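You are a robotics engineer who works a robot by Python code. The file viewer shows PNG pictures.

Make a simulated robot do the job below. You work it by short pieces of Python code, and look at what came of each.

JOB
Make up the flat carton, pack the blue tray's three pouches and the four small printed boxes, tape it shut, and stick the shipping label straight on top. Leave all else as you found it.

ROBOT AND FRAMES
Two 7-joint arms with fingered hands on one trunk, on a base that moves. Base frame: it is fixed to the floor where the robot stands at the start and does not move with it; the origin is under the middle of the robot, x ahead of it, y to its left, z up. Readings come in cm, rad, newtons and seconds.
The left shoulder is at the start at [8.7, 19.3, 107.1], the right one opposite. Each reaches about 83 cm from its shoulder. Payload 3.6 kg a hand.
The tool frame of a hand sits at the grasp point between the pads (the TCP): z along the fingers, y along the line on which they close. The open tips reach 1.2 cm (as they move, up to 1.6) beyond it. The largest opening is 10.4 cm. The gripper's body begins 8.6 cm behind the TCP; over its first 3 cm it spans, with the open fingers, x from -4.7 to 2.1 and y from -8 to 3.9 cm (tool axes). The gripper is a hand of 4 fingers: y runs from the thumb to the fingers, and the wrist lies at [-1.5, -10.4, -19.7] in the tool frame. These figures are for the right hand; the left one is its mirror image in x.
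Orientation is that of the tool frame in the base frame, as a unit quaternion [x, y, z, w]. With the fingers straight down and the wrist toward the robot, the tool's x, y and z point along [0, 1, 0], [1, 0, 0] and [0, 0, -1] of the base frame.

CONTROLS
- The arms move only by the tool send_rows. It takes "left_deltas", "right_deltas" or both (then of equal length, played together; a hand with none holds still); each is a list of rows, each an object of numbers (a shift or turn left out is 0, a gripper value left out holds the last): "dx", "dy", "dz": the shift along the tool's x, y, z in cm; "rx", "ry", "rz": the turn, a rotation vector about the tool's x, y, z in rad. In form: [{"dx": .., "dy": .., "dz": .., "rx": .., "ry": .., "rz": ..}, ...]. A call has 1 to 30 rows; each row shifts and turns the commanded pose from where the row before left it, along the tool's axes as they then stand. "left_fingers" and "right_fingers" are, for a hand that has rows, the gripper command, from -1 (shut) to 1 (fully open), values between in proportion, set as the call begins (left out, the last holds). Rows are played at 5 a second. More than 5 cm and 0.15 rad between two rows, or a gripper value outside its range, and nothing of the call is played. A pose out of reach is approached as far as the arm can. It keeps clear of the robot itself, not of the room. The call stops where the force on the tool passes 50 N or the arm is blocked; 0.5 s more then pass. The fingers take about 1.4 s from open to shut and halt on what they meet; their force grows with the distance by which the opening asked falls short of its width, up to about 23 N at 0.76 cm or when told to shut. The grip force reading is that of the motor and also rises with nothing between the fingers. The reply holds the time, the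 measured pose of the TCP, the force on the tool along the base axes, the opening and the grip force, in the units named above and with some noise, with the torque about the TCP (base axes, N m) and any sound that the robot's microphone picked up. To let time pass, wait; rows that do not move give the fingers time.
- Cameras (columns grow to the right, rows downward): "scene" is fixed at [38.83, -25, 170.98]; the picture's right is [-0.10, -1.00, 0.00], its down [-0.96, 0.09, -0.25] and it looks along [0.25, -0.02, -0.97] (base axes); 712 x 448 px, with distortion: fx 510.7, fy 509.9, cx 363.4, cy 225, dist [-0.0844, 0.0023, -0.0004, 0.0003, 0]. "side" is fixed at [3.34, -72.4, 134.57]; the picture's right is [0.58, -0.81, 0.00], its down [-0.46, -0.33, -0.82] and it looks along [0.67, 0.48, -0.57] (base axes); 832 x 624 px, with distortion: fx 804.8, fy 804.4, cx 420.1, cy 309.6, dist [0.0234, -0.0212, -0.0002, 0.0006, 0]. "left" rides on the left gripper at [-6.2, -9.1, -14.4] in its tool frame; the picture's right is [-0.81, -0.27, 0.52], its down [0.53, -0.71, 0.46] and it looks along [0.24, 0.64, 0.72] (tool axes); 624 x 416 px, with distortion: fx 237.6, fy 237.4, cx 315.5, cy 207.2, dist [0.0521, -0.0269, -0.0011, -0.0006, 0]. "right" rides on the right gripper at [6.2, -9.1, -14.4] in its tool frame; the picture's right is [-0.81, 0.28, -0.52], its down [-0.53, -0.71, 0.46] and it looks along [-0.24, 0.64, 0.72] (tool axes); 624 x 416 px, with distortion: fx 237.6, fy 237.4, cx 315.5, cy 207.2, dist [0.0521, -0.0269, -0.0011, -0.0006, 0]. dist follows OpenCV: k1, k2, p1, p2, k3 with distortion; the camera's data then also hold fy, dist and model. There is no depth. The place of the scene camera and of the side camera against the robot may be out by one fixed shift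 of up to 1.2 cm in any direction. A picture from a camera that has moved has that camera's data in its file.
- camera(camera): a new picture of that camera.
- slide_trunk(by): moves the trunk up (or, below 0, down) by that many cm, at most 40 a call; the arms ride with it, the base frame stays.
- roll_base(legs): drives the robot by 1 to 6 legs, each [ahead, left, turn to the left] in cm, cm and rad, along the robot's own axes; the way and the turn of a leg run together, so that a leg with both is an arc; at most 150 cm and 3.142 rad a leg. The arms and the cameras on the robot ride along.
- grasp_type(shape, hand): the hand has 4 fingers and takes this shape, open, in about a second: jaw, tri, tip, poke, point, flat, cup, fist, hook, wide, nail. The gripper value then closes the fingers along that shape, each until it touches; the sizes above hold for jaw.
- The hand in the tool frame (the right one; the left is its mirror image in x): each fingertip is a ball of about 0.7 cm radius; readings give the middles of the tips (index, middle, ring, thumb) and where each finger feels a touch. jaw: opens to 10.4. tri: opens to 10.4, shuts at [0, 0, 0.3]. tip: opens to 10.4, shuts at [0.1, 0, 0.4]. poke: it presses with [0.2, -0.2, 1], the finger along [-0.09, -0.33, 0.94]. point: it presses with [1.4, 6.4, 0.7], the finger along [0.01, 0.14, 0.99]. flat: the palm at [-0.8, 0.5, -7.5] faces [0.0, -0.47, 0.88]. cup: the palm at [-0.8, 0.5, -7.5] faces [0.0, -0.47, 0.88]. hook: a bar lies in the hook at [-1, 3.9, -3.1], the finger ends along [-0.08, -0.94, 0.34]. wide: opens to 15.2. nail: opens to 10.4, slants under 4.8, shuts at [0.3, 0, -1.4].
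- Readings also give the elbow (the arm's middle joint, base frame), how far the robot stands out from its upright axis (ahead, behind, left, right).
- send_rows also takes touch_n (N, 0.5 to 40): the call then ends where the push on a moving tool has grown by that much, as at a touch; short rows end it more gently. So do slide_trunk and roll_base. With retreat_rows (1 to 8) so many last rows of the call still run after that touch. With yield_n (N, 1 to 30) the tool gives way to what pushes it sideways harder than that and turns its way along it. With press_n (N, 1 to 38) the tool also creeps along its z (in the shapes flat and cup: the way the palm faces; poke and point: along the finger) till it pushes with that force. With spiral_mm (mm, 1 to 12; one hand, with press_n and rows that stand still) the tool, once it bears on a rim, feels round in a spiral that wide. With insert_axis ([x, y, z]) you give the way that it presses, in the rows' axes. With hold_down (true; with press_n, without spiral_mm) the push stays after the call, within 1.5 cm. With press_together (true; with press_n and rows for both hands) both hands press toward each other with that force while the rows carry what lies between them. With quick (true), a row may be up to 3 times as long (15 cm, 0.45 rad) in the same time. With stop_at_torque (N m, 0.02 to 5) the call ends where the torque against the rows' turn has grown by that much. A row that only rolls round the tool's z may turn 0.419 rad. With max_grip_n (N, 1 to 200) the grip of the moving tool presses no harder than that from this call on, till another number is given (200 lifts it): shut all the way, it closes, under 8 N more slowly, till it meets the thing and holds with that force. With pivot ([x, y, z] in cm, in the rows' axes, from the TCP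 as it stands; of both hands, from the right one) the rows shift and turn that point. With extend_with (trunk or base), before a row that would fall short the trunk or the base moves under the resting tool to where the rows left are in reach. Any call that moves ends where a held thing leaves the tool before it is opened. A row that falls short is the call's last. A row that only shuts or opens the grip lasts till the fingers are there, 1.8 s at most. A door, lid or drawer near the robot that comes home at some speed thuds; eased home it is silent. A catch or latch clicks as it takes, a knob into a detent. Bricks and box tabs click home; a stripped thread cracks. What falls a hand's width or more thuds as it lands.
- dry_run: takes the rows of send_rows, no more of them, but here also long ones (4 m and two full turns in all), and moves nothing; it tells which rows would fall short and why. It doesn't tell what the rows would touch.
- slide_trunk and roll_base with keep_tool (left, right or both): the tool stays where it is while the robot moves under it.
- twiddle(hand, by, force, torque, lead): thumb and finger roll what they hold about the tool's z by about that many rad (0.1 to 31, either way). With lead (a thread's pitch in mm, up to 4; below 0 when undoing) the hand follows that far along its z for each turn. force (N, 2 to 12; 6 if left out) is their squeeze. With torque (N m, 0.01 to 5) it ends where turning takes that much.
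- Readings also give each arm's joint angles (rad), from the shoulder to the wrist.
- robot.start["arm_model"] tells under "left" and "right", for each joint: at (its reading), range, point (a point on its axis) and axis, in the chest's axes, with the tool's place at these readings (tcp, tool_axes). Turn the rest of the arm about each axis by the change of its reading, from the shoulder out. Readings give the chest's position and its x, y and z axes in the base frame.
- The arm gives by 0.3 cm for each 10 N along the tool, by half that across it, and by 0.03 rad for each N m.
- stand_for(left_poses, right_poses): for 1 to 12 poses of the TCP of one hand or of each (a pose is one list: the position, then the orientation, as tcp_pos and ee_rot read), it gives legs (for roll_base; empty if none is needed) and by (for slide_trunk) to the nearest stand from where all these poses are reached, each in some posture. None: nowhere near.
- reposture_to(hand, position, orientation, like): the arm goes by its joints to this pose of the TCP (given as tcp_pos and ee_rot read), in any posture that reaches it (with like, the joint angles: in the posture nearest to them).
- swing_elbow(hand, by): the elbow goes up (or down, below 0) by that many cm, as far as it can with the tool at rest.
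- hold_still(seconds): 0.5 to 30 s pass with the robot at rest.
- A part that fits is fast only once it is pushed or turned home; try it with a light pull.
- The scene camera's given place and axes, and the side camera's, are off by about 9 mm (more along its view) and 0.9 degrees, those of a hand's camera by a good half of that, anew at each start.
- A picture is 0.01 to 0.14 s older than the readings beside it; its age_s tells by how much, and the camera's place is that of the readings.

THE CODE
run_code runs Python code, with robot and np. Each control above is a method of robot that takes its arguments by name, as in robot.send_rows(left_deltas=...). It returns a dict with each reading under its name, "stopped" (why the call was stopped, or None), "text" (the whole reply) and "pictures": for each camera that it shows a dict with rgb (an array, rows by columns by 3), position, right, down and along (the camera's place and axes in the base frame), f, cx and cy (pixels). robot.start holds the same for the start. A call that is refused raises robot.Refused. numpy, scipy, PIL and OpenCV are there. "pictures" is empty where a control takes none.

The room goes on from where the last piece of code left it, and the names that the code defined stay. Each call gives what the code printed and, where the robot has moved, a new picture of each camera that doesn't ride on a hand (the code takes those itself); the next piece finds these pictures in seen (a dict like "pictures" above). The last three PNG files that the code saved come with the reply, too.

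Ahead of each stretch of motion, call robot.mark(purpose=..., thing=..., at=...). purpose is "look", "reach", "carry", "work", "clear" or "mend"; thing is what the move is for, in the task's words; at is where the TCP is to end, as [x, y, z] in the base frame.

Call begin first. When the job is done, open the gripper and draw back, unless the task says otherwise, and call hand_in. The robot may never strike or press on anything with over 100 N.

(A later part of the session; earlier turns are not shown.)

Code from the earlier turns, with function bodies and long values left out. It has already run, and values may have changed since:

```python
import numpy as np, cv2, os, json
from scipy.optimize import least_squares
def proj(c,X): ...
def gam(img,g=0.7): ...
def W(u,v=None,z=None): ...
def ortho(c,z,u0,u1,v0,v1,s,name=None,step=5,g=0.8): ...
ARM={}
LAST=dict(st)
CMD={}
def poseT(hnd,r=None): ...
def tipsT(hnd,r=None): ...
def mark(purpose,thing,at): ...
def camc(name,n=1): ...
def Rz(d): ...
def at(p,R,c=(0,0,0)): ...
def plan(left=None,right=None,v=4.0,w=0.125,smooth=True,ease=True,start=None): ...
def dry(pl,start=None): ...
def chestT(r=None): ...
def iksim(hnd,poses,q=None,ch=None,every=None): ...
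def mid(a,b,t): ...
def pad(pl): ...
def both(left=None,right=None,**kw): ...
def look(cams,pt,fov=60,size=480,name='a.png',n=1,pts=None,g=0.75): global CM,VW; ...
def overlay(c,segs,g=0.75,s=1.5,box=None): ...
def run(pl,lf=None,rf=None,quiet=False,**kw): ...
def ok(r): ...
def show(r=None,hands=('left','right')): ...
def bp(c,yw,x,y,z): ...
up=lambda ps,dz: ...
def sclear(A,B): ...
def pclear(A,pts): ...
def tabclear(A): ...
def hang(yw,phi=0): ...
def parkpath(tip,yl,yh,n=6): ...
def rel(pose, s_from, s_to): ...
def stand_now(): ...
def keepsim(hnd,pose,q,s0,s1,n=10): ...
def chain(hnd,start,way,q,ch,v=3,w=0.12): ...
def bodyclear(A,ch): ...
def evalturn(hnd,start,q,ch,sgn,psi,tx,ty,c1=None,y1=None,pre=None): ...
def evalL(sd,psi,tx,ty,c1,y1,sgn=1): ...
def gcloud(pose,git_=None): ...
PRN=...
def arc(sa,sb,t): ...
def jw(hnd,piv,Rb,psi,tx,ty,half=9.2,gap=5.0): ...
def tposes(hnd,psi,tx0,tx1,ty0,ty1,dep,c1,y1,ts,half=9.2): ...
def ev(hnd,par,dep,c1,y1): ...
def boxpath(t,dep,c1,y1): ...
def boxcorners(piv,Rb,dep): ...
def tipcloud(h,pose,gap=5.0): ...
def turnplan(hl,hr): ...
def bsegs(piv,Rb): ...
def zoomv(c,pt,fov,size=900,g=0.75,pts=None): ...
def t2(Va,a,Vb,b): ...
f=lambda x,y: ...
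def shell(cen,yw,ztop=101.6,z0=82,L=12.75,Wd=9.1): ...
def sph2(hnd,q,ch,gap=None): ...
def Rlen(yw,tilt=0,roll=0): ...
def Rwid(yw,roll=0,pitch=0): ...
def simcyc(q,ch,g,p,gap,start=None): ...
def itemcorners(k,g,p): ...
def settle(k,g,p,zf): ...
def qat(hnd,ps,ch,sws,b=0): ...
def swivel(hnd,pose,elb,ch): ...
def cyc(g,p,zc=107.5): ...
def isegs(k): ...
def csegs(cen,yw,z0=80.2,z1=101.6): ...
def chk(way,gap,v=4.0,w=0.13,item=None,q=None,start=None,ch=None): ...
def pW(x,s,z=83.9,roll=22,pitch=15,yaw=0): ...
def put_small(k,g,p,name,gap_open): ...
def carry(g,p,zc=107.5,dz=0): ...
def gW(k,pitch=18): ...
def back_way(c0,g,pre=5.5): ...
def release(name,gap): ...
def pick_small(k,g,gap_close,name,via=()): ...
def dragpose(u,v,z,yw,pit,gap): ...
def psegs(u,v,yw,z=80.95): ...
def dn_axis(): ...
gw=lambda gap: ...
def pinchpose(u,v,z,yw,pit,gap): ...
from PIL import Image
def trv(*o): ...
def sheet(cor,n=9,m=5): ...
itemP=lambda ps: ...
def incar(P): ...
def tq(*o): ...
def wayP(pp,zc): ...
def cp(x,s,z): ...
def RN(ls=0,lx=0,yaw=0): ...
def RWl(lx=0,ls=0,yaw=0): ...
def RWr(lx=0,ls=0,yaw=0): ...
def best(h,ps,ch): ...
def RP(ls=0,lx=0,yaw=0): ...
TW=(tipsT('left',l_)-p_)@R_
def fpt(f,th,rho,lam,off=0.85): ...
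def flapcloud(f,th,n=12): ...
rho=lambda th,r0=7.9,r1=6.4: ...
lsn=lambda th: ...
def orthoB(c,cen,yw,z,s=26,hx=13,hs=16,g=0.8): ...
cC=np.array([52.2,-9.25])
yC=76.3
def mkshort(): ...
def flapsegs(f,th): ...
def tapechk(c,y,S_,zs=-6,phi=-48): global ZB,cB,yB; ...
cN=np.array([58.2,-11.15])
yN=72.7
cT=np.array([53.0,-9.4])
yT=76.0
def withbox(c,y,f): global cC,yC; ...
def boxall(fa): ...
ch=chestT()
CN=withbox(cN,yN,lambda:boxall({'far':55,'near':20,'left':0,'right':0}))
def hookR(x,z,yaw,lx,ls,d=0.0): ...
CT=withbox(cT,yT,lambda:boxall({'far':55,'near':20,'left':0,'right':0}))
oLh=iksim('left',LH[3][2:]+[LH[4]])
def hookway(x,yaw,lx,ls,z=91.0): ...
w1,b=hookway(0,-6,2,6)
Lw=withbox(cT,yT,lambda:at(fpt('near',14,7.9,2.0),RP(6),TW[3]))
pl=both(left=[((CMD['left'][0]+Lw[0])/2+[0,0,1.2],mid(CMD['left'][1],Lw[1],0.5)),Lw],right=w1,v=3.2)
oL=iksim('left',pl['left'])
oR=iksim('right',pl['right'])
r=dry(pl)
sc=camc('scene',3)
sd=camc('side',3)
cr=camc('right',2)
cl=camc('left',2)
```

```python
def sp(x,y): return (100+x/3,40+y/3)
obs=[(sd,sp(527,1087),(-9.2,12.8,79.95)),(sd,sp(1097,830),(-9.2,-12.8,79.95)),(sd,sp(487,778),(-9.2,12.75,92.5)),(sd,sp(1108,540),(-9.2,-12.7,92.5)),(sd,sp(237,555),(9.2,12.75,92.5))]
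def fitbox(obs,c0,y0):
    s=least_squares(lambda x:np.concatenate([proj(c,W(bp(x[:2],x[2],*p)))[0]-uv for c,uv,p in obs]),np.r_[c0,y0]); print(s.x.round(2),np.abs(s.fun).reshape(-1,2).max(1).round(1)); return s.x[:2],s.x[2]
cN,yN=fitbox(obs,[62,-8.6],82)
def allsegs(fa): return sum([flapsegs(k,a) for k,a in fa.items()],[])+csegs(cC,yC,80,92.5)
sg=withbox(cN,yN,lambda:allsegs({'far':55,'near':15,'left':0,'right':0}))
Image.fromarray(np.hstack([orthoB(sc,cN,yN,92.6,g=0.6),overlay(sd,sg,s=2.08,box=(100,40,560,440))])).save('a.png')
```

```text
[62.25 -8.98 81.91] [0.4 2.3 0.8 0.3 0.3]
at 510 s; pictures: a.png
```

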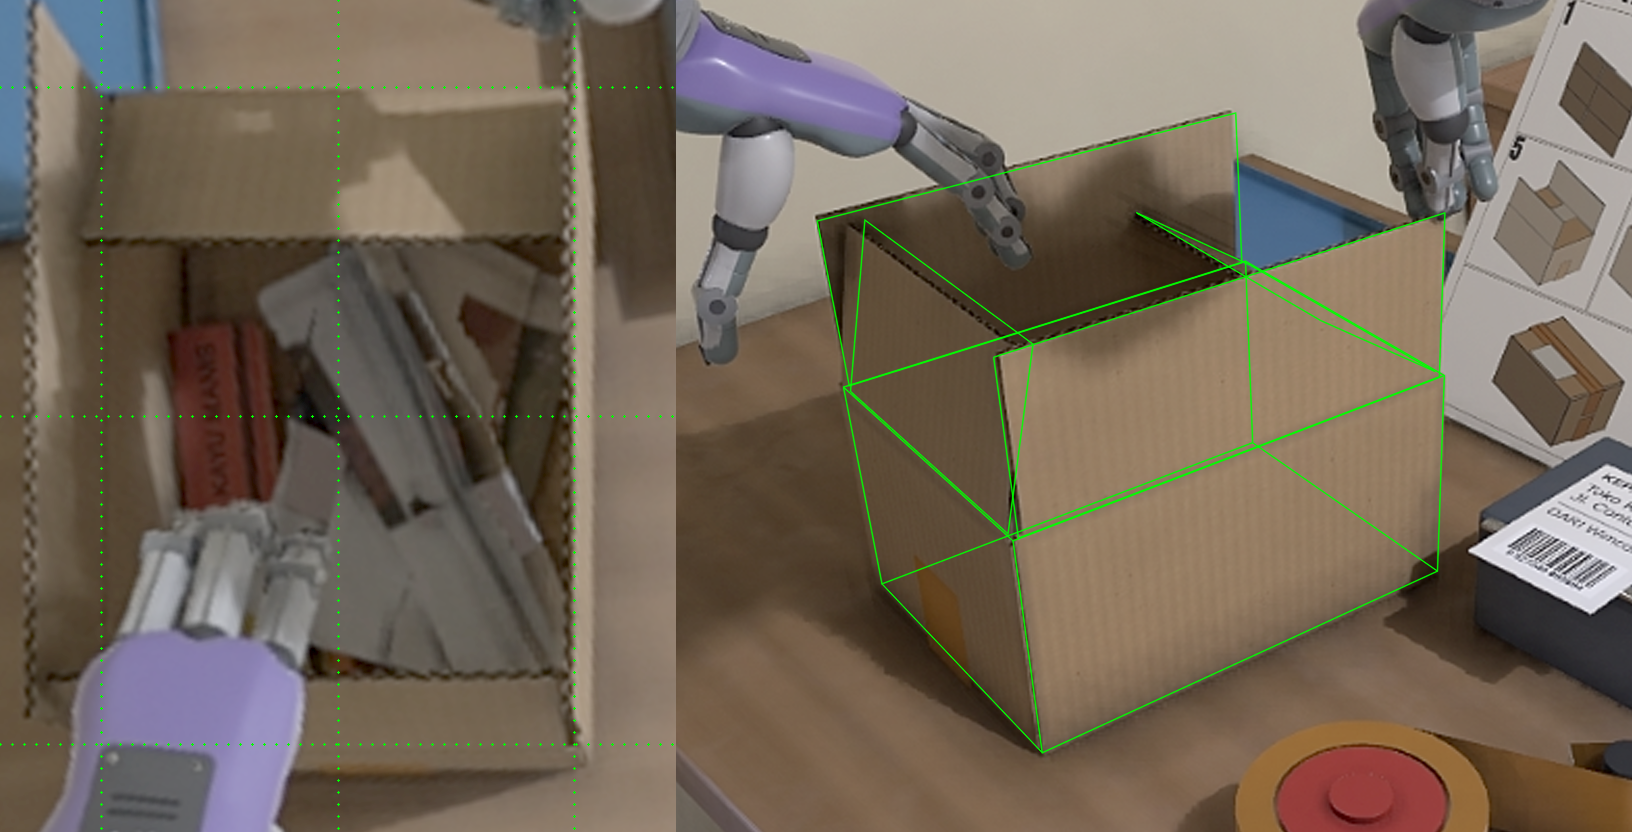

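```python
cN=np.array([62.2,-8.9]); yN=81.9; CN=withbox(cN,yN,lambda:boxall({'far':55,'near':11,'left':0,'right':-0}))
print((tipsT('left')-np.r_[cN,0])@Rz(yN))
h1=withbox(cN,yN,lambda:(cp(0.3,12.0,100.5),RP(-3))); h2=withbox(cN,yN,lambda:(cp(0.3,11.5,97.8),RP(-9))); h3=withbox(cN,yN,lambda:(cp(0.2,22.0,97.8),RP(-10)))
c0=CMD['right']; r1=up(c0,3.2); cT=bp(cN,yN,0,8.3,0)[:2]; yT=81.5; print(cT)
r2=withbox(cT,yT,lambda:hookR(0,105,-6,2,6,3.5))
plA={'left':plan(left=[h1,h2],v=1.2,w=0.06)['left'],'right':plan(right=[r1],v=1.2)['right']}; plA=pad(plA)
plB=plan(left=[h3],right=[r2],v=1.3,start={'left':h2,'right':r1})
for nm,pl in(('A',plA),('AB',{k:plA[k]+plB[k] for k in plA})):
    oL=iksim('left',pl['left']); oR=iksim('right',pl['right']); print(nm,len(oL),oL[-1][0].round(2),oL[-1][1].round(2),oR[-1][0].round(2),max(x[1] for x in oR))
oL=iksim('left',plA['left']); print([round(float(pclear(sph2('left',x[0],ch,g_),CN)),1) for x,g_ in zip(oL,np.interp(range(len(oL)),[0,5],[12.4,3.2]))])
r=dry({k:plA[k]+plB[k] for k in plA})
```

```text
[[ -0.49   6.61 101.66]
 [  1.1    6.3  101.62]
 [  2.77   6.06 102.06]
 [  1.46  20.21 100.35]]
[53.98 -7.73]
A 7 [ 1.34  0.61 -1.17  2.09  0.76 -1.63  1.09] 0.0 [ 2.17  0.34 -2.22  0.98 -0.59  0.75  2.22] 7.709722204068819e-09
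AB 17 [ 1.4   0.75 -1.35  2.47  0.77 -1.7   1.39] 0.0 [ 2.11  0.13 -2.16  0.82 -0.58  0.85  2.16] 7.709722204068819e-09
[3.7, 3.5, 3.2, 2.7, 2.2, 1.2, 0.8]
every row is in reach
at 510 s; pictures: scene, side
```

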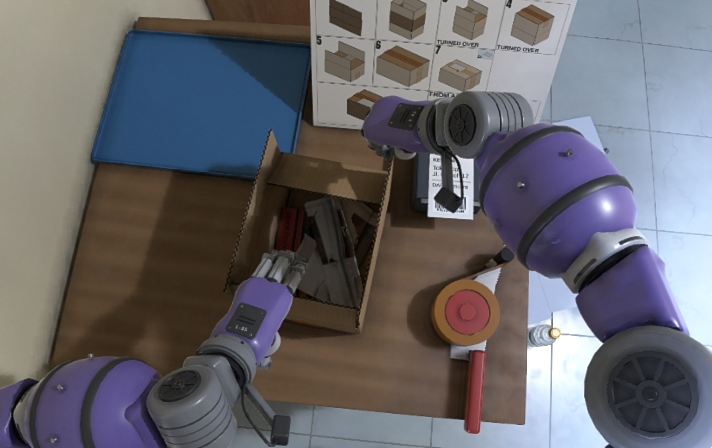

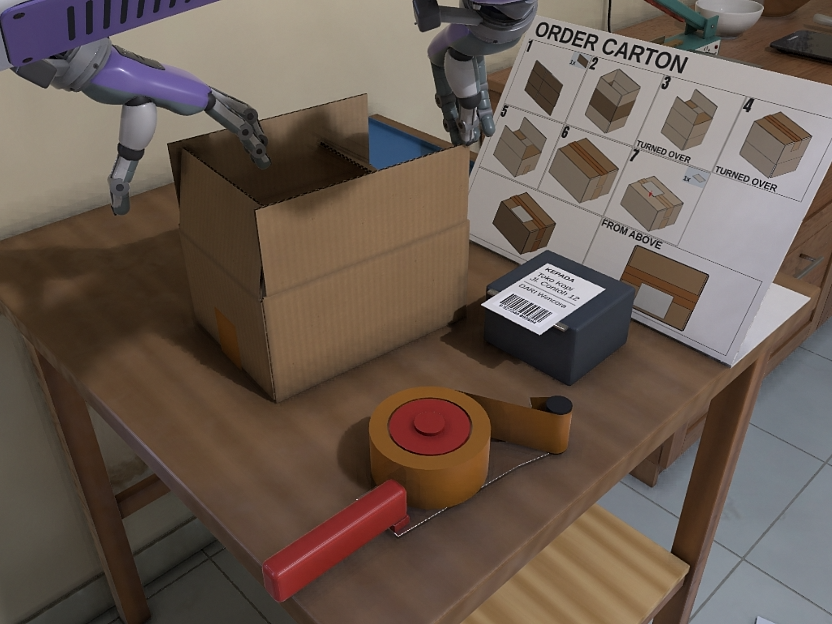

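```python
mark('mend','carton',h3[0]); ok(run(plA,lf=gw(3.2))); r=run(plB)
sc=camc('scene',3); sd=camc('side',3)
sg=withbox(cT,yT,lambda:allsegs({'far':55,'near':5,'left':0,'right':0}))
Image.fromarray(np.hstack([orthoB(sc,cT,yT,92.6,g=0.6),overlay(sd,sg,s=2.08,box=(20,60,560,460))])).save('a.png')
```

```text
off right [-0.23 -0.4  -0.42] 0.008
t 513.0 
L p [50.87 -7.13 97.84] y [ 0.98 -0.14 -0.16] z [-0.16  0.02 -0.99] F [-0.8 -0.4 -0.1] M [0.   0.   0.01] gap 3.43 0.0 elb [ 34.  22. 112.] q [ 1.33  0.6  -1.16  2.09  0.75 -1.63  1.09] touch 
R p [ 72.38 -19.97 105.39] y [0.4  0.92 0.  ] z [ 0.1  -0.04 -0.99] F [-0.1  0.6  1.2] M [ 0.02 -0.01  0.04] gap 0.01 23.0 elb [ 42. -41. 132.] q [ 2.17  0.35 -2.23  1.   -0.58  0.73  2.2 ] touch 
  > stops so far: 1, the hardest at 56 N
  off right [-0.22 -0.44 -0.37] 0.009
t 515.3 
L p [40.49 -5.6  97.86] y [ 0.98 -0.14 -0.17] z [-0.17  0.02 -0.99] F [1.5 0.  0.1] M [-0.04  0.04  0.03] gap 3.33 0.1 elb [ 31.  24. 111.] q [ 1.23  0.71 -1.19  2.46  0.71 -1.79  1.3 ] touch [[-0.66, 1.7, 0.5], [1.06, 1.69, 0.53], None, None]
R p [ 70.91 -11.34 105.08] y [ 0.26  0.97 -0.03] z [ 0.09 -0.05 -0.99] F [-0.   0.1  0.8] M [-0.    0.01  0.  ] gap 0.01 23.0 elb [ 43. -35. 131.] q [ 2.1   0.16 -2.13  0.85 -0.61  0.83  2.18] touch 
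  > stops so far: 1, the hardest at 56 N
at 515 s; pictures: scene, side, a.png
```

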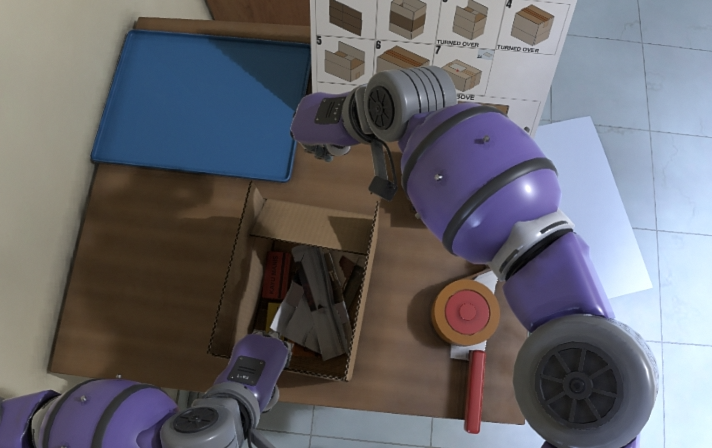

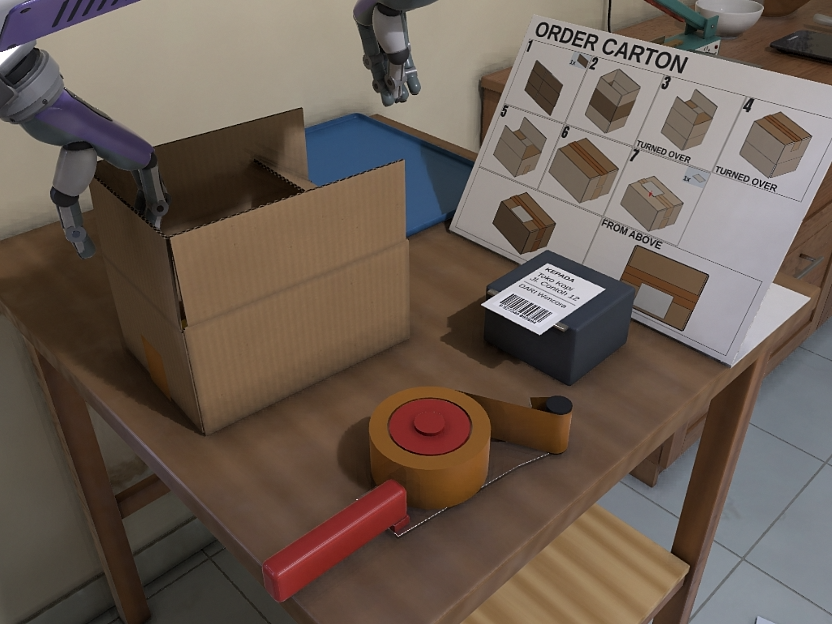

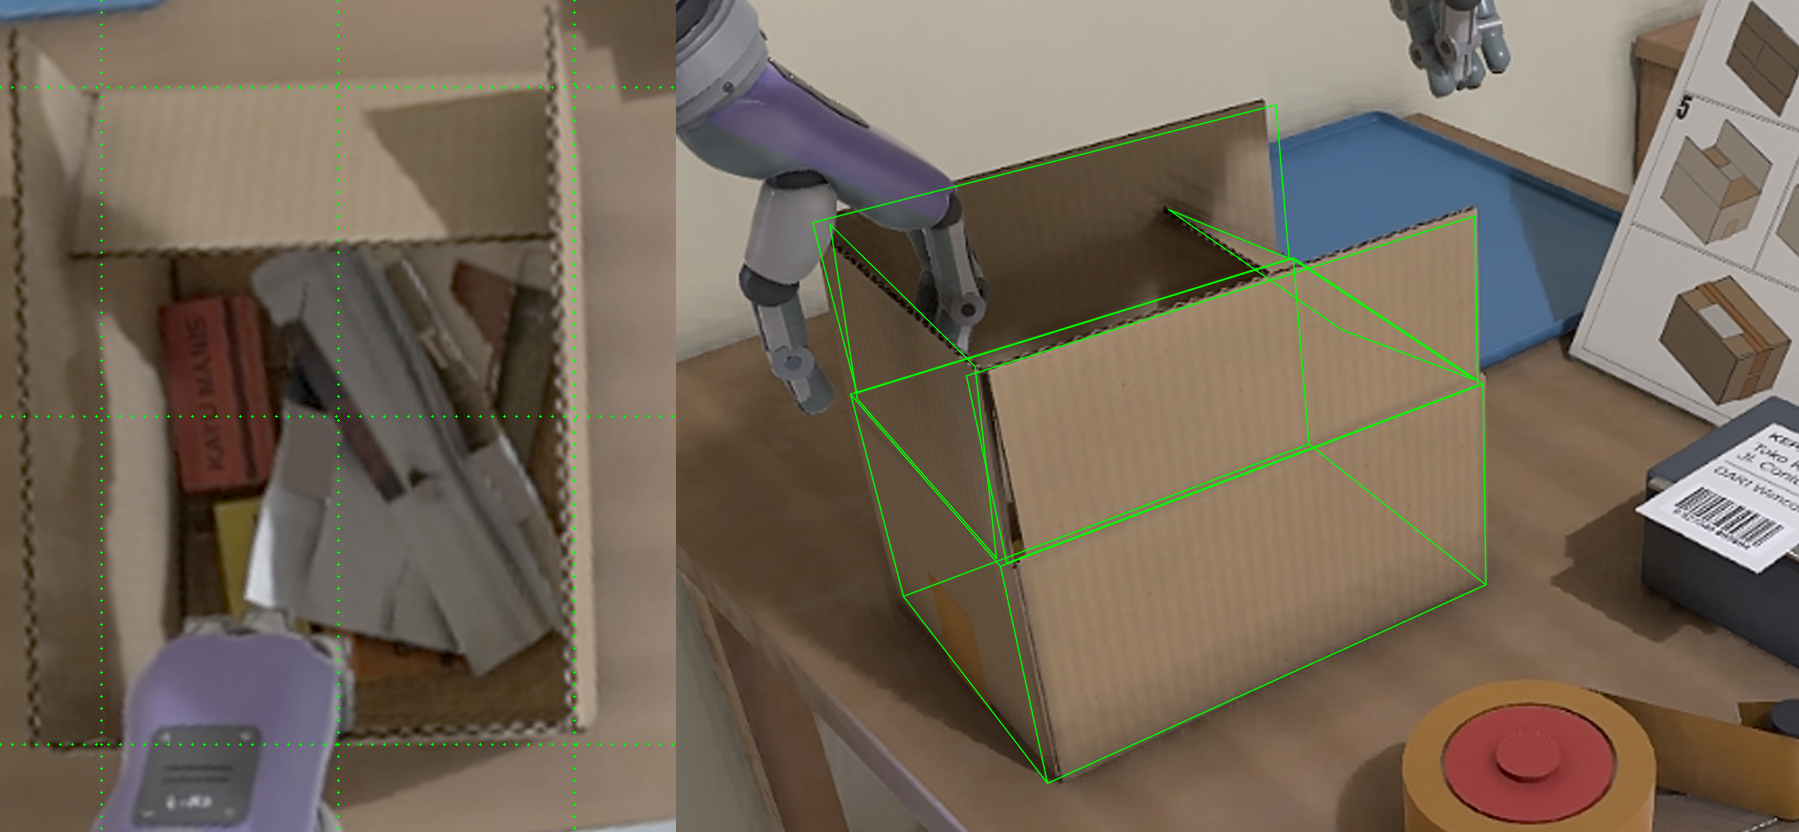

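```python
CMD['right']=poseT('right')
q_=lambda x,y:((x-676)/2.08+20,y/2.08+60)
cC,yC=fitbox([(sd,q_(1058,781),(-9.2,12.8,79.95)),(sd,q_(1487,583),(-9.2,-12.8,79.95)),(sd,q_(1015,568),(-9.2,12.75,92.5)),(sd,q_(1484,375),(-9.2,-12.7,92.5))],cT,yT)
Image.fromarray(np.hstack([orthoB(sc,cC,yC,92.6,g=0.6),orthoB(sc,cC,yC,101.6,g=0.6),orthoB(camc('right',2),cC,yC,92.6,g=0.6)[:,30:-30]])).save('a.png')
print(incar(tipsT('left')).round(1),incar(tipsT('right')).round(1))
```

```text
[54.15 -7.74 83.29] [1.8 2.8 1.  0.9]
[[-0.2 11.6 97.1]
 [ 1.7 11.6 97.1]
 [ 3.2 11.4 97.4]
 [ 0.6 16.2 98.1]] [[ -1.4 -16.5 104.8]
 [ -1.4 -18.4 104.8]
 [ -1.6 -19.7 105.3]
 [ -1.4 -17.3 105. ]]
at 515 s; pictures: a.png
```

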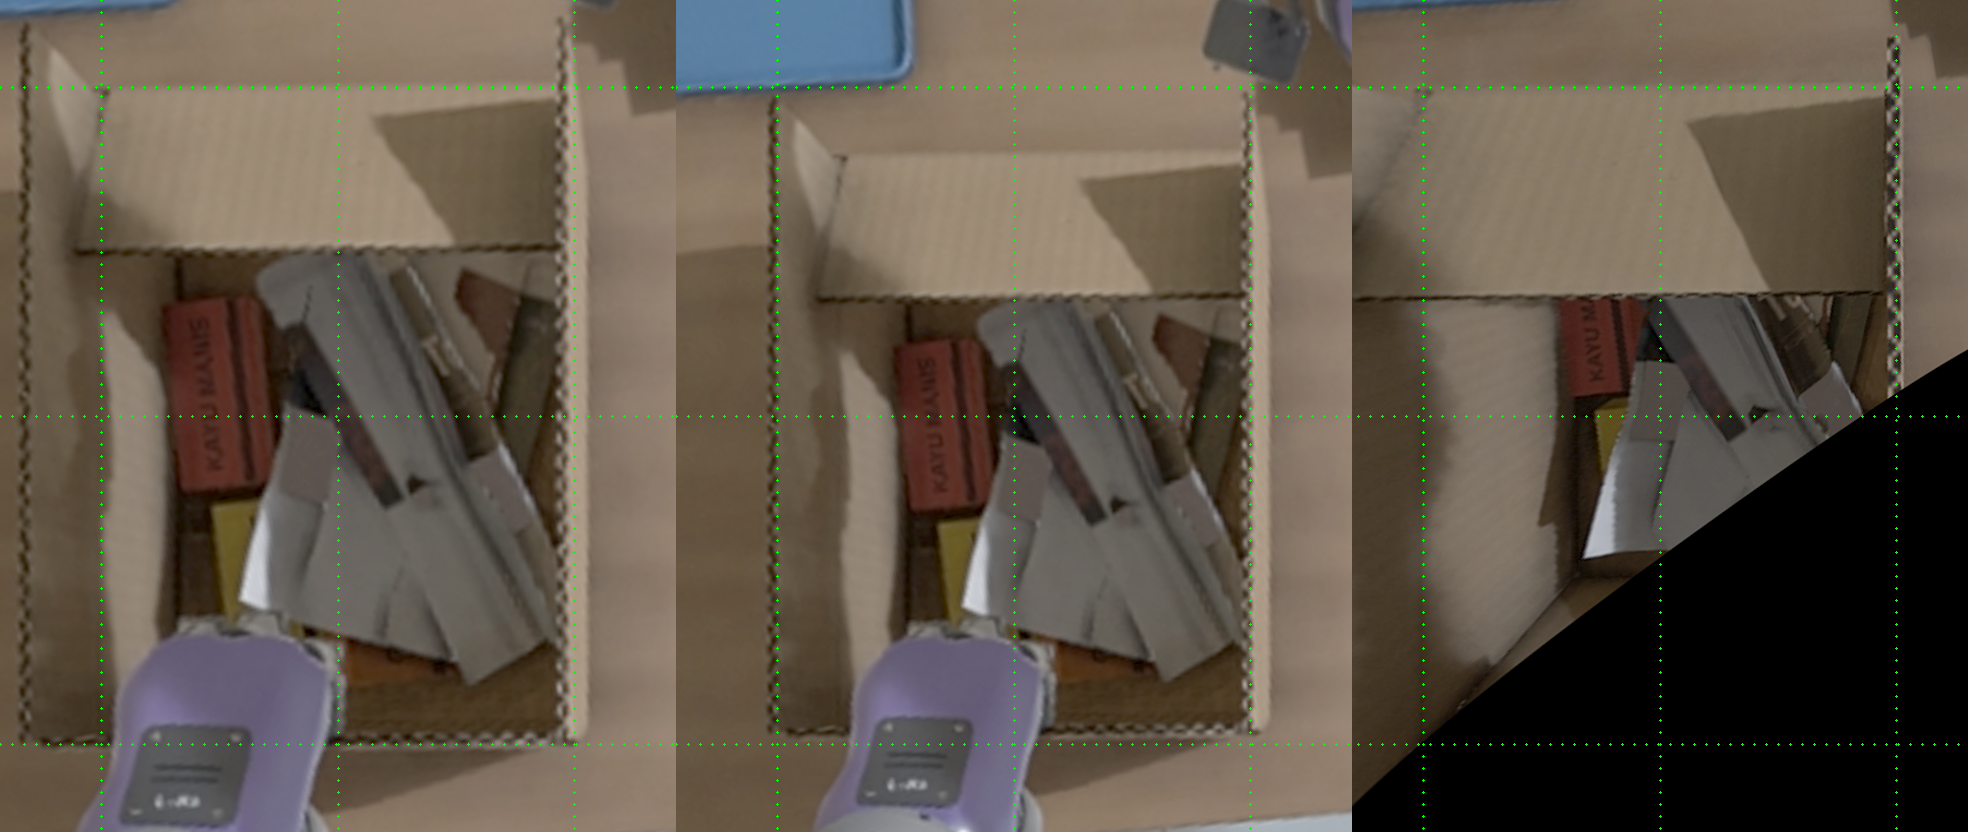

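```python
cC=np.array([54.15,-7.68]); yC=83.5; SH=shell(cC,yC); XL=2.8; ch=chestT()
far0,far,near0,near,hold=mkshort(); CT=boxall({'far':55,'near':8,'left':0,'right':0})
oLh=iksim('left',near[1:]+[hold])
for x,z,yaw,lx,ls in((2.5,91.4,-6,6,4),(2.5,91.4,-10,8,2),(2.5,91.4,0,8,0),(2.5,91.4,-6,12,3)):
    b=hookR(x,z,yaw,lx,ls,0.15); b1=hookR(x,z+1,yaw,lx,ls,2.0); pl=plan(right=[up(b1,5),b1,b],v=2.5); o=iksim('right',pl['right']); Q=np.array([k[0] for k in o]); rg=ARM['right']['rng']; mm=np.minimum(Q-rg[:,0],rg[:,1]-Q); H=sph2('right',Q[-1],ch,0)
    print(x,yaw,lx,ls,'err %.1f m %.2f j%d'%(max(k[1] for k in o),mm.min(),mm.min(0).argmin()+1),Q[-1].round(1),[round(float(pclear(H[k:k+1],CT)),1) for k in range(10,18)],'LR',[round(float(sclear(sph2('left',x_[0],ch,12.4),H)),1) for x_ in oLh])
print([x[0][3].round(2) for x in oLh])
```

```text
2.5 -6 6 4 err 0.0 m 0.27 j2 [ 1.8 -0.  -2.2  0.6 -0.7  0.8  2.1] [4.2, 4.8, 4.4, 2.5, 1.5, 3.9, 1.8, 4.0] LR [4.8, 4.4, 4.5, 4.3, 3.3, 4.1]
2.5 -10 8 2 err 53.7 m 0.00 j2 [ 1.4 -0.4 -2.1  0.  -0.6  1.9  1.4] [2.7, 2.5, 1.6, -0.4, 0.4, -0.7, 2.9, 5.0] LR [-2.5, -3.0, -4.3, -3.8, -3.9, -5.3]
2.5 0 8 0 err 3.3 m 0.12 j4 [ 1.7 -0.2 -2.1  0.2 -0.6  1.1  1.9] [4.6, 4.7, 4.7, 2.3, 0.9, 2.9, 1.8, 4.0] LR [6.1, 5.5, 5.5, 4.2, 3.2, 3.0]
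2.5 -6 12 3 err 1.6 m 0.02 j4 [ 1.7 -0.3 -2.1  0.1 -0.7  1.1  2. ] [5.8, 3.9, 6.2, 2.0, 1.1, 3.8, 2.1, 4.5] LR [4.0, 3.4, 3.7, 4.3, 3.5, 4.2]
[np.float64(2.36), np.float64(2.34), np.float64(2.28), np.float64(2.22), np.float64(2.12), np.float64(2.01)]
at 515 s; pictures: none, as the robot has not moved
```

```python
hk=(1.5,91.4,-8,4,7); b=hookR(*hk,0.1); b1=hookR(hk[0],hk[1]+0.6,*hk[2:],1.8)
c0=CMD['left']; Ls=at(fpt('near',9,8.0,XL,1.8),RP(3),TW[3])
pl=both(left=[(c0[0]+Rz(yC)@[0.5,-1.8,1.6],mid(c0[1],Ls[1],0.25)),Ls],right=[up(b1,5),b1,b],v=2.2)
pl['left']=plan(left=[(c0[0]+Rz(yC)@[0.5,-1.8,1.6],mid(c0[1],Ls[1],0.25)),Ls],v=1.1)['left']; pl=pad(pl)
oL=iksim('left',pl['left']); oR=iksim('right',pl['right']); print(len(oL),oL[-1][0].round(2),oR[-1][0].round(2),min(x[0][3] for x in oR))
print([round(float(pclear(sph2('right',x[0],ch,0),CT)),1) for x in oR]); H=sph2('right',oR[-1][0],ch,0); print([round(float(pclear(H[k:k+1],CT)),1) for k in range(10,18)])
print([round(float(pclear(sph2('left',x[0],ch,g_),CT)),1) for x,g_ in zip(oL,np.interp(range(len(oL)),[0,6],[3.3,12.4]))])
r=dry(pl)
```

```text
10 [ 1.42  0.8  -1.3   2.38  0.6  -1.57  1.3 ] [ 1.9   0.07 -2.22  0.86 -0.69  0.6   2.21] 0.7309189849194451
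[5.8, 5.8, 4.8, 4.0, 3.3, 2.0, 1.1, 0.4, 0.4, 0.4]
[2.9, 4.5, 3.2, 3.3, 1.5, 3.9, 1.4, 2.9]
[-0.2, 1.2, 1.9, 2.5, 3.1, 3.3, 3.2, 2.2, 1.2, 0.9]
every row is in reach
at 515 s; pictures: scene, side
```

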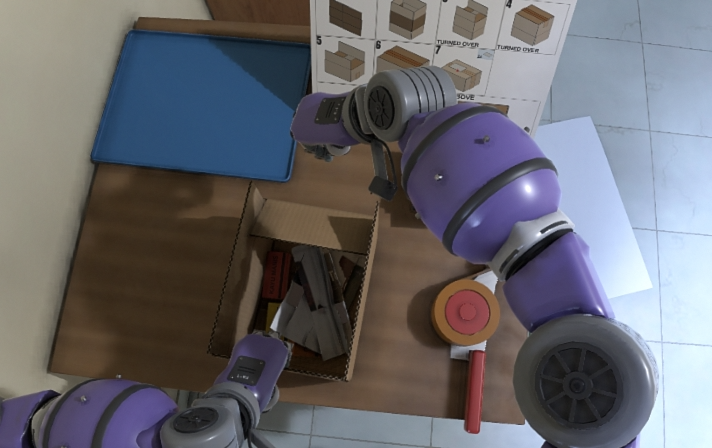

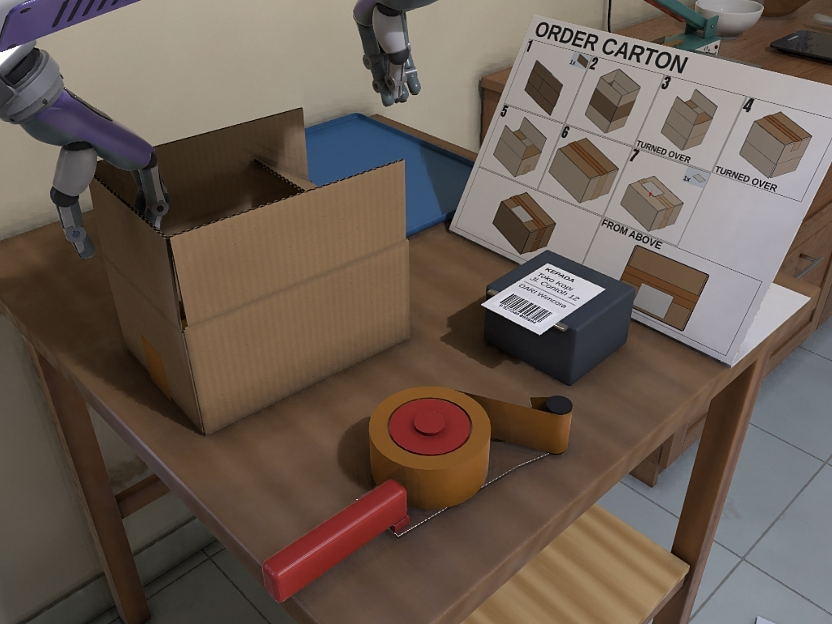

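```python
b1=hookR(hk[0],hk[1],*hk[2:],2.2)
pr=plan(right=[up(b1,5),b1],v=2.6)['right']; pr+=plan(right=[b],v=0.7,ease=False,start={'right':b1})['right']
pl=pad({'left':plan(left=[(c0[0]+Rz(yC)@[0.5,-1.8,1.6],mid(c0[1],Ls[1],0.25)),Ls],v=1.1)['left'],'right':pr}); r=dry(pl); assert 'every row is in reach' in r['text']
mark('reach','near short flap',Ls[0]); ok(run(pl,lf=gw(12.4)))
print(incar(tipsT('left')).round(1),incar(tipsT('right')).round(1))
sc=camc('scene',2); sd=camc('side',2); sg=allsegs({'far':55,'near':8,'left':0,'right':0})
Image.fromarray(np.hstack([orthoB(sc,cC,yC,92.6,g=0.6),overlay(sd,sg,s=2.08,box=(20,60,560,460))])).save('a.png')
```

```text
every row is in reach
t 517.9 
L p [ 48.33  -4.38 100.68] y [ 0.99 -0.12  0.05] z [ 0.05 -0.   -1.  ] F [ 0.3  0.7 -0.3] M [-0.01 -0.03  0.02] gap 12.49 0.0 elb [ 31.  26. 113.] q [ 1.29  0.76 -1.17  2.38  0.57 -1.63  1.21] touch 
R p [68.06 -8.3  92.05] y [ 0.26  0.96 -0.07] z [ 0.1  -0.1  -0.99] F [ 0.9 -0.7 -1.2] M [ 0.01  0.01 -0.08] gap 0.01 22.9 elb [ 44. -32. 124.] q [ 1.88  0.09 -2.16  0.87 -0.78  0.61  2.25] touch 
  > stops so far: 1, the hardest at 56 N
[[  2.   -0.5 101.3]
 [  3.7  -0.7 101.3]
 [  5.3  -0.8 101.5]
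 [  2.7  13.  100.7]] [[  1.2 -13.4  91.7]
 [  1.1 -15.2  91.8]
 [  1.  -16.6  92.3]
 [  1.2 -14.2  92. ]]
at 518 s; pictures: scene, side, a.png
```

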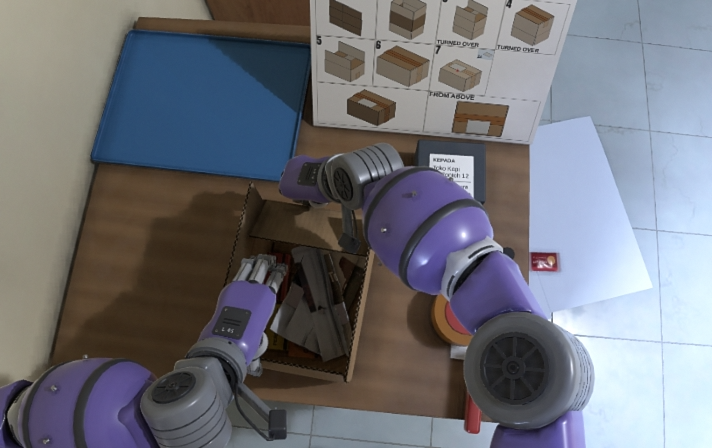

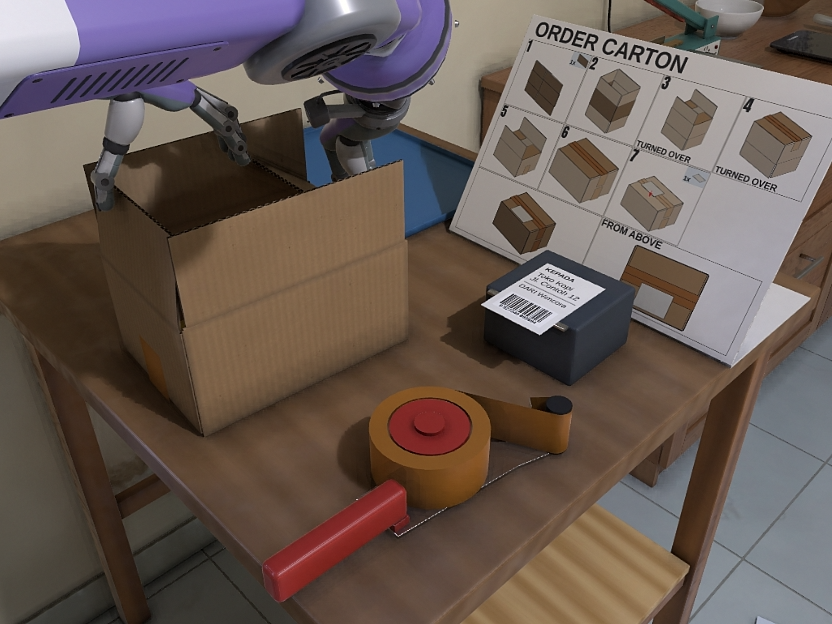

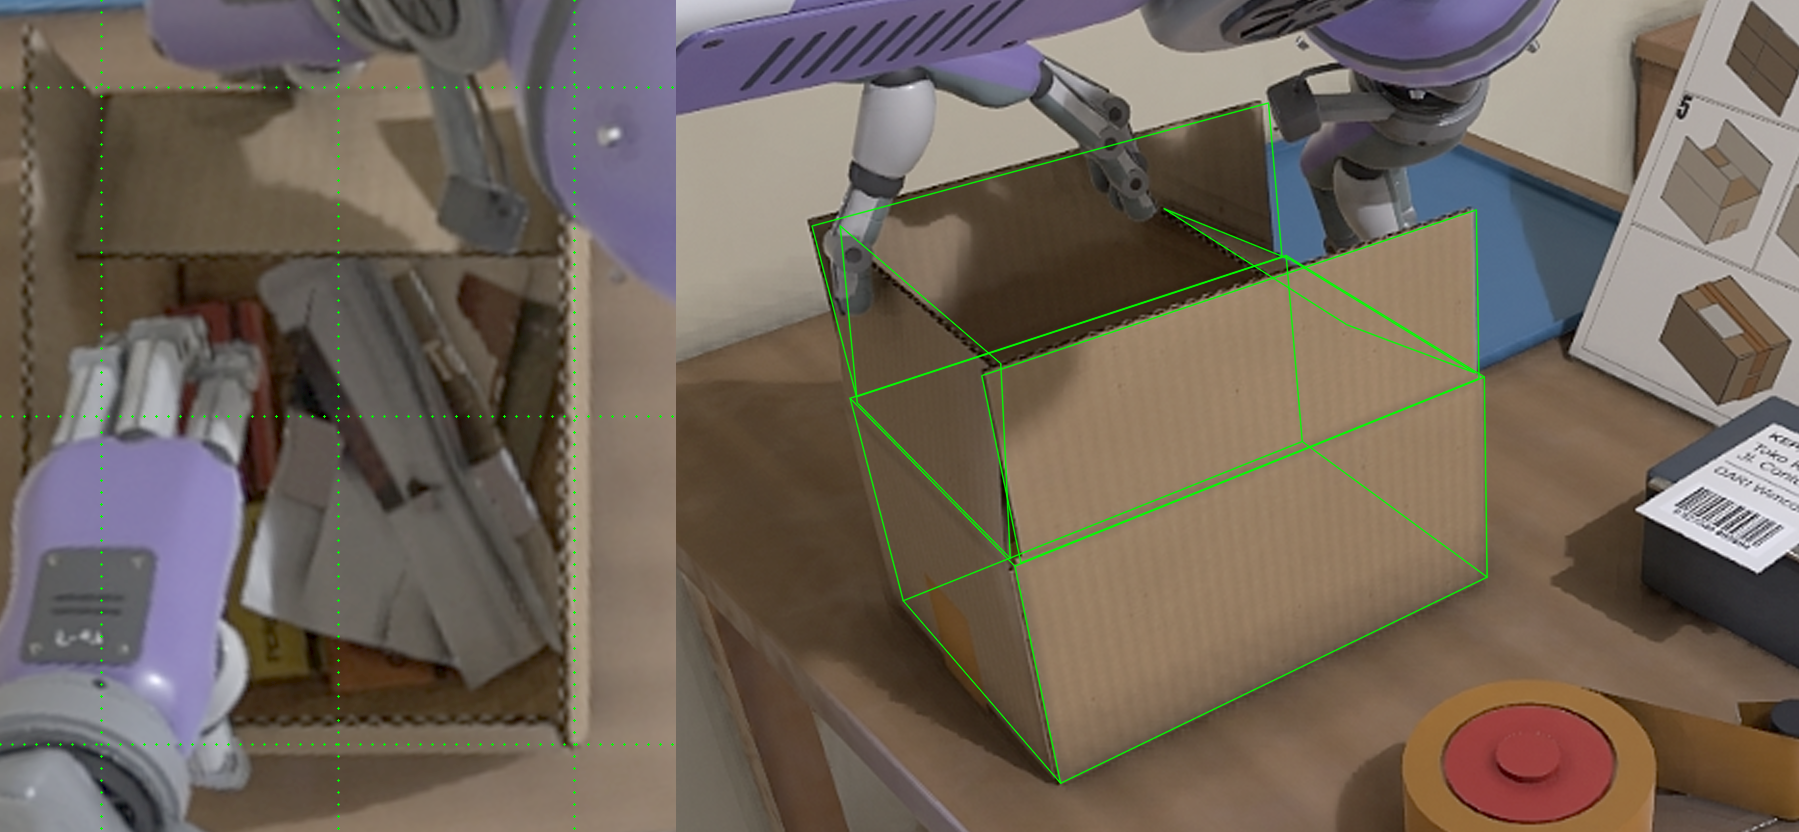

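```python
mark('work','near short flap',hold[0]); r=run(plan(left=near[1:4],v=1.2)); show(r,('right',)); print(incar(tipsT('left')).round(1))
sc=camc('scene',2); sd=camc('side',2); sg=allsegs({'far':55,'near':45,'left':0,'right':0})
Image.fromarray(np.hstack([orthoB(sc,cC,yC,92.6,g=0.6),overlay(sd,sg,s=2.08,box=(20,60,560,460))])).save('a.png')
```

```text
t 519.7 
L p [52.2  -4.9  98.58] y [ 0.97 -0.11  0.19] z [ 0.19 -0.02 -0.98] F [-2.4 -0.8  3.8] M [0.02 0.35 0.07] gap 12.44 0.0 elb [ 30.  25. 111.] q [ 1.22  0.75 -1.22  2.29  0.33 -1.48  1.21] touch [None, None, None, [-0.04, -6.74, 0.05]]
  > stops so far: 1, the hardest at 56 N
t 519.7 
R p [67.96 -8.4  92.02] y [ 0.25  0.96 -0.07] z [ 0.1  -0.1  -0.99] F [ 0.5 -0.7  0.6] M [ 0.02 -0.02  0.  ] gap 0.01 23.5 elb [ 43. -32. 124.] q [ 1.88  0.09 -2.16  0.87 -0.78  0.61  2.24] touch 
  > stops so far: 1, the hardest at 56 N
[[  1.9  -4.3 100.1]
 [  3.7  -4.5 100.1]
 [  5.3  -4.5 100.4]
 [  2.4   9.2  97.7]]
at 520 s; pictures: scene, side, a.png
```

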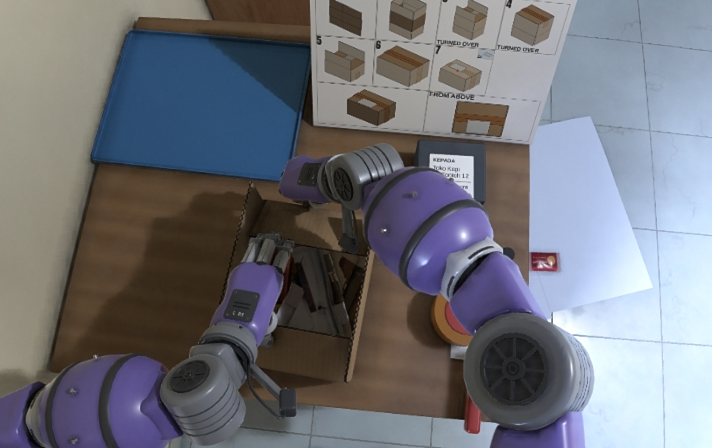

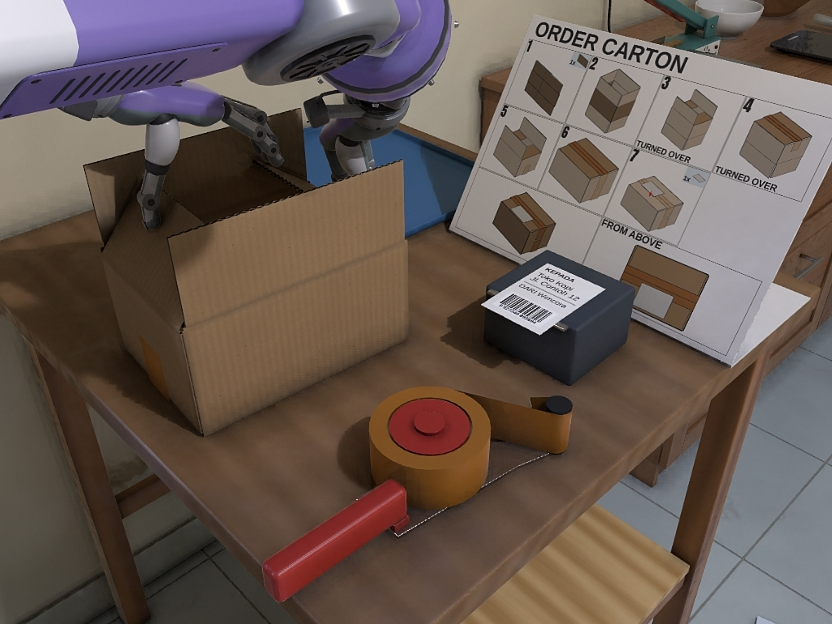

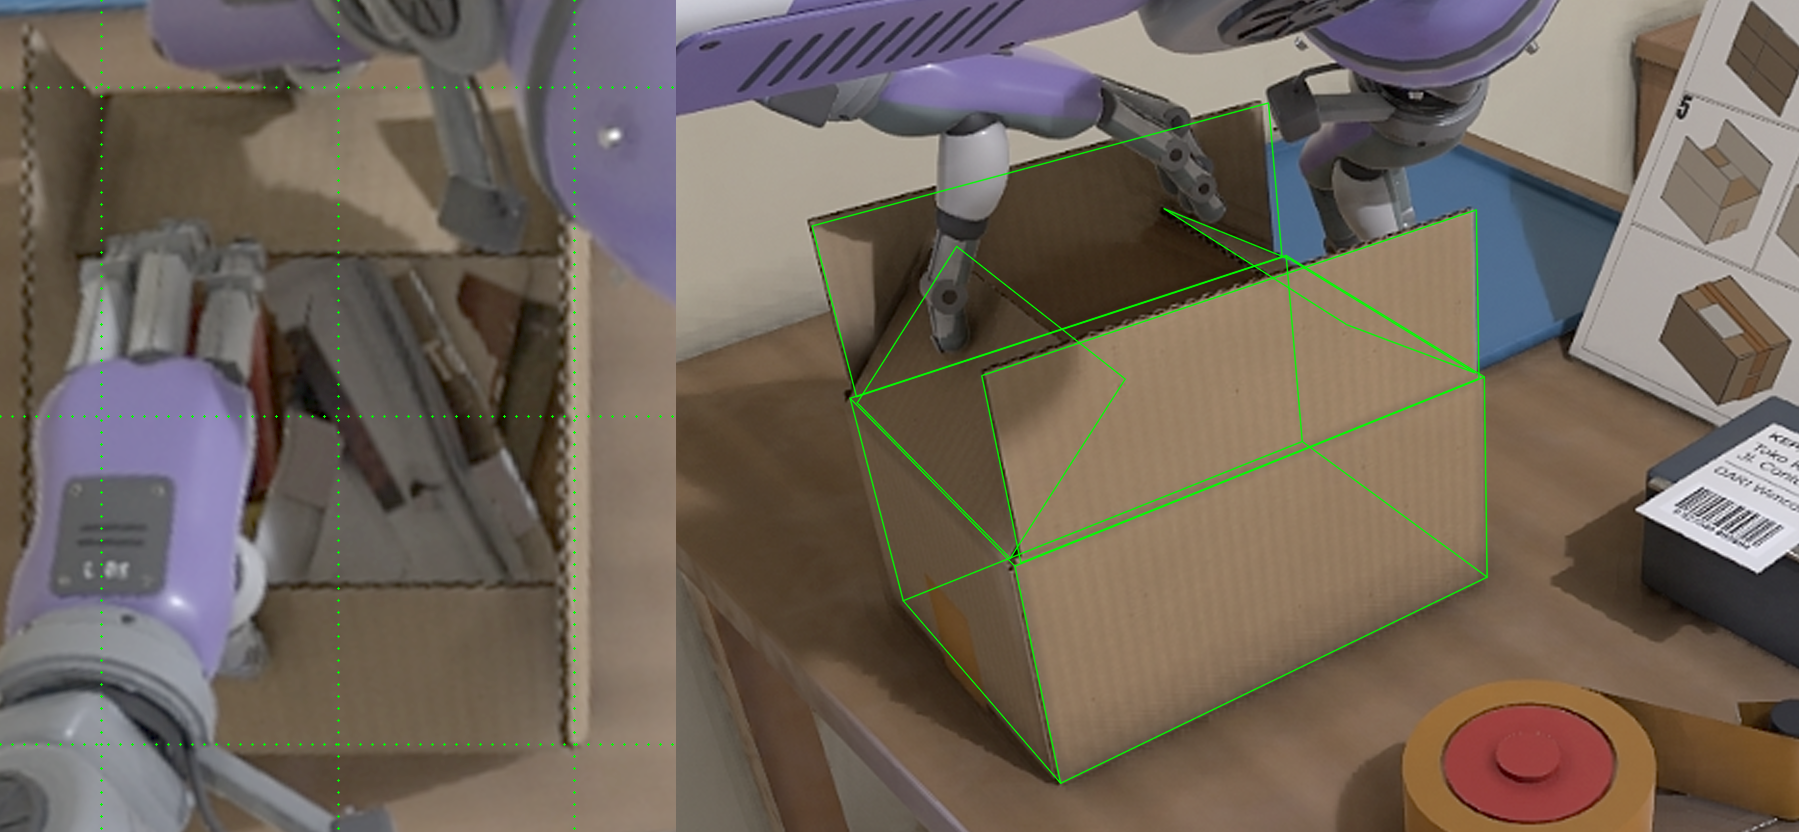

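```python
hold=(cp(XL,0.1,91.3),RP(0)); mark('work','near short flap',hold[0]); r=run(plan(left=near[4:]+[(cp(XL,0,93.1),RP(0)),hold],v=1.5)); show(r,('right',)); print(incar(tipsT('left')).round(1))
sc=camc('scene',2); sd=camc('side',2); cl=camc('left',2); sg=allsegs({'far':105,'near':105,'left':0,'right':0})
Image.fromarray(np.hstack([orthoB(sc,cC,yC,92.6,g=0.6),overlay(cl,sg,s=2)])).save('a.png')
```

```text
t 521.6 
L p [54.5  -5.12 91.62] y [ 0.99 -0.11  0.  ] z [ 0. -0. -1.] F [-0.4 -0.5  7.3] M [0.02 0.01 0.14] gap 12.51 0.1 elb [ 31.  23. 110.] q [ 1.21  0.67 -1.24  2.    0.47 -1.36  1.11] touch [None, [0.94, 7.31, 0.4], None, [0.45, -7.47, 0.19]]
  > stops so far: 1, the hardest at 56 N
t 521.6 
R p [67.96 -8.4  92.01] y [ 0.25  0.96 -0.07] z [ 0.1  -0.1  -0.99] F [ 1.3 -0.3  0.3] M [-0.02 -0.01 -0.03] gap 0.01 22.7 elb [ 43. -32. 124.] q [ 1.88  0.09 -2.16  0.87 -0.78  0.62  2.24] touch 
  > stops so far: 1, the hardest at 56 N
[[ 2.  -6.9 91.9]
 [ 3.7 -7.2 91.9]
 [ 5.3 -7.  92.1]
 [ 2.6  6.8 92. ]]
at 522 s; pictures: scene, side, a.png
```

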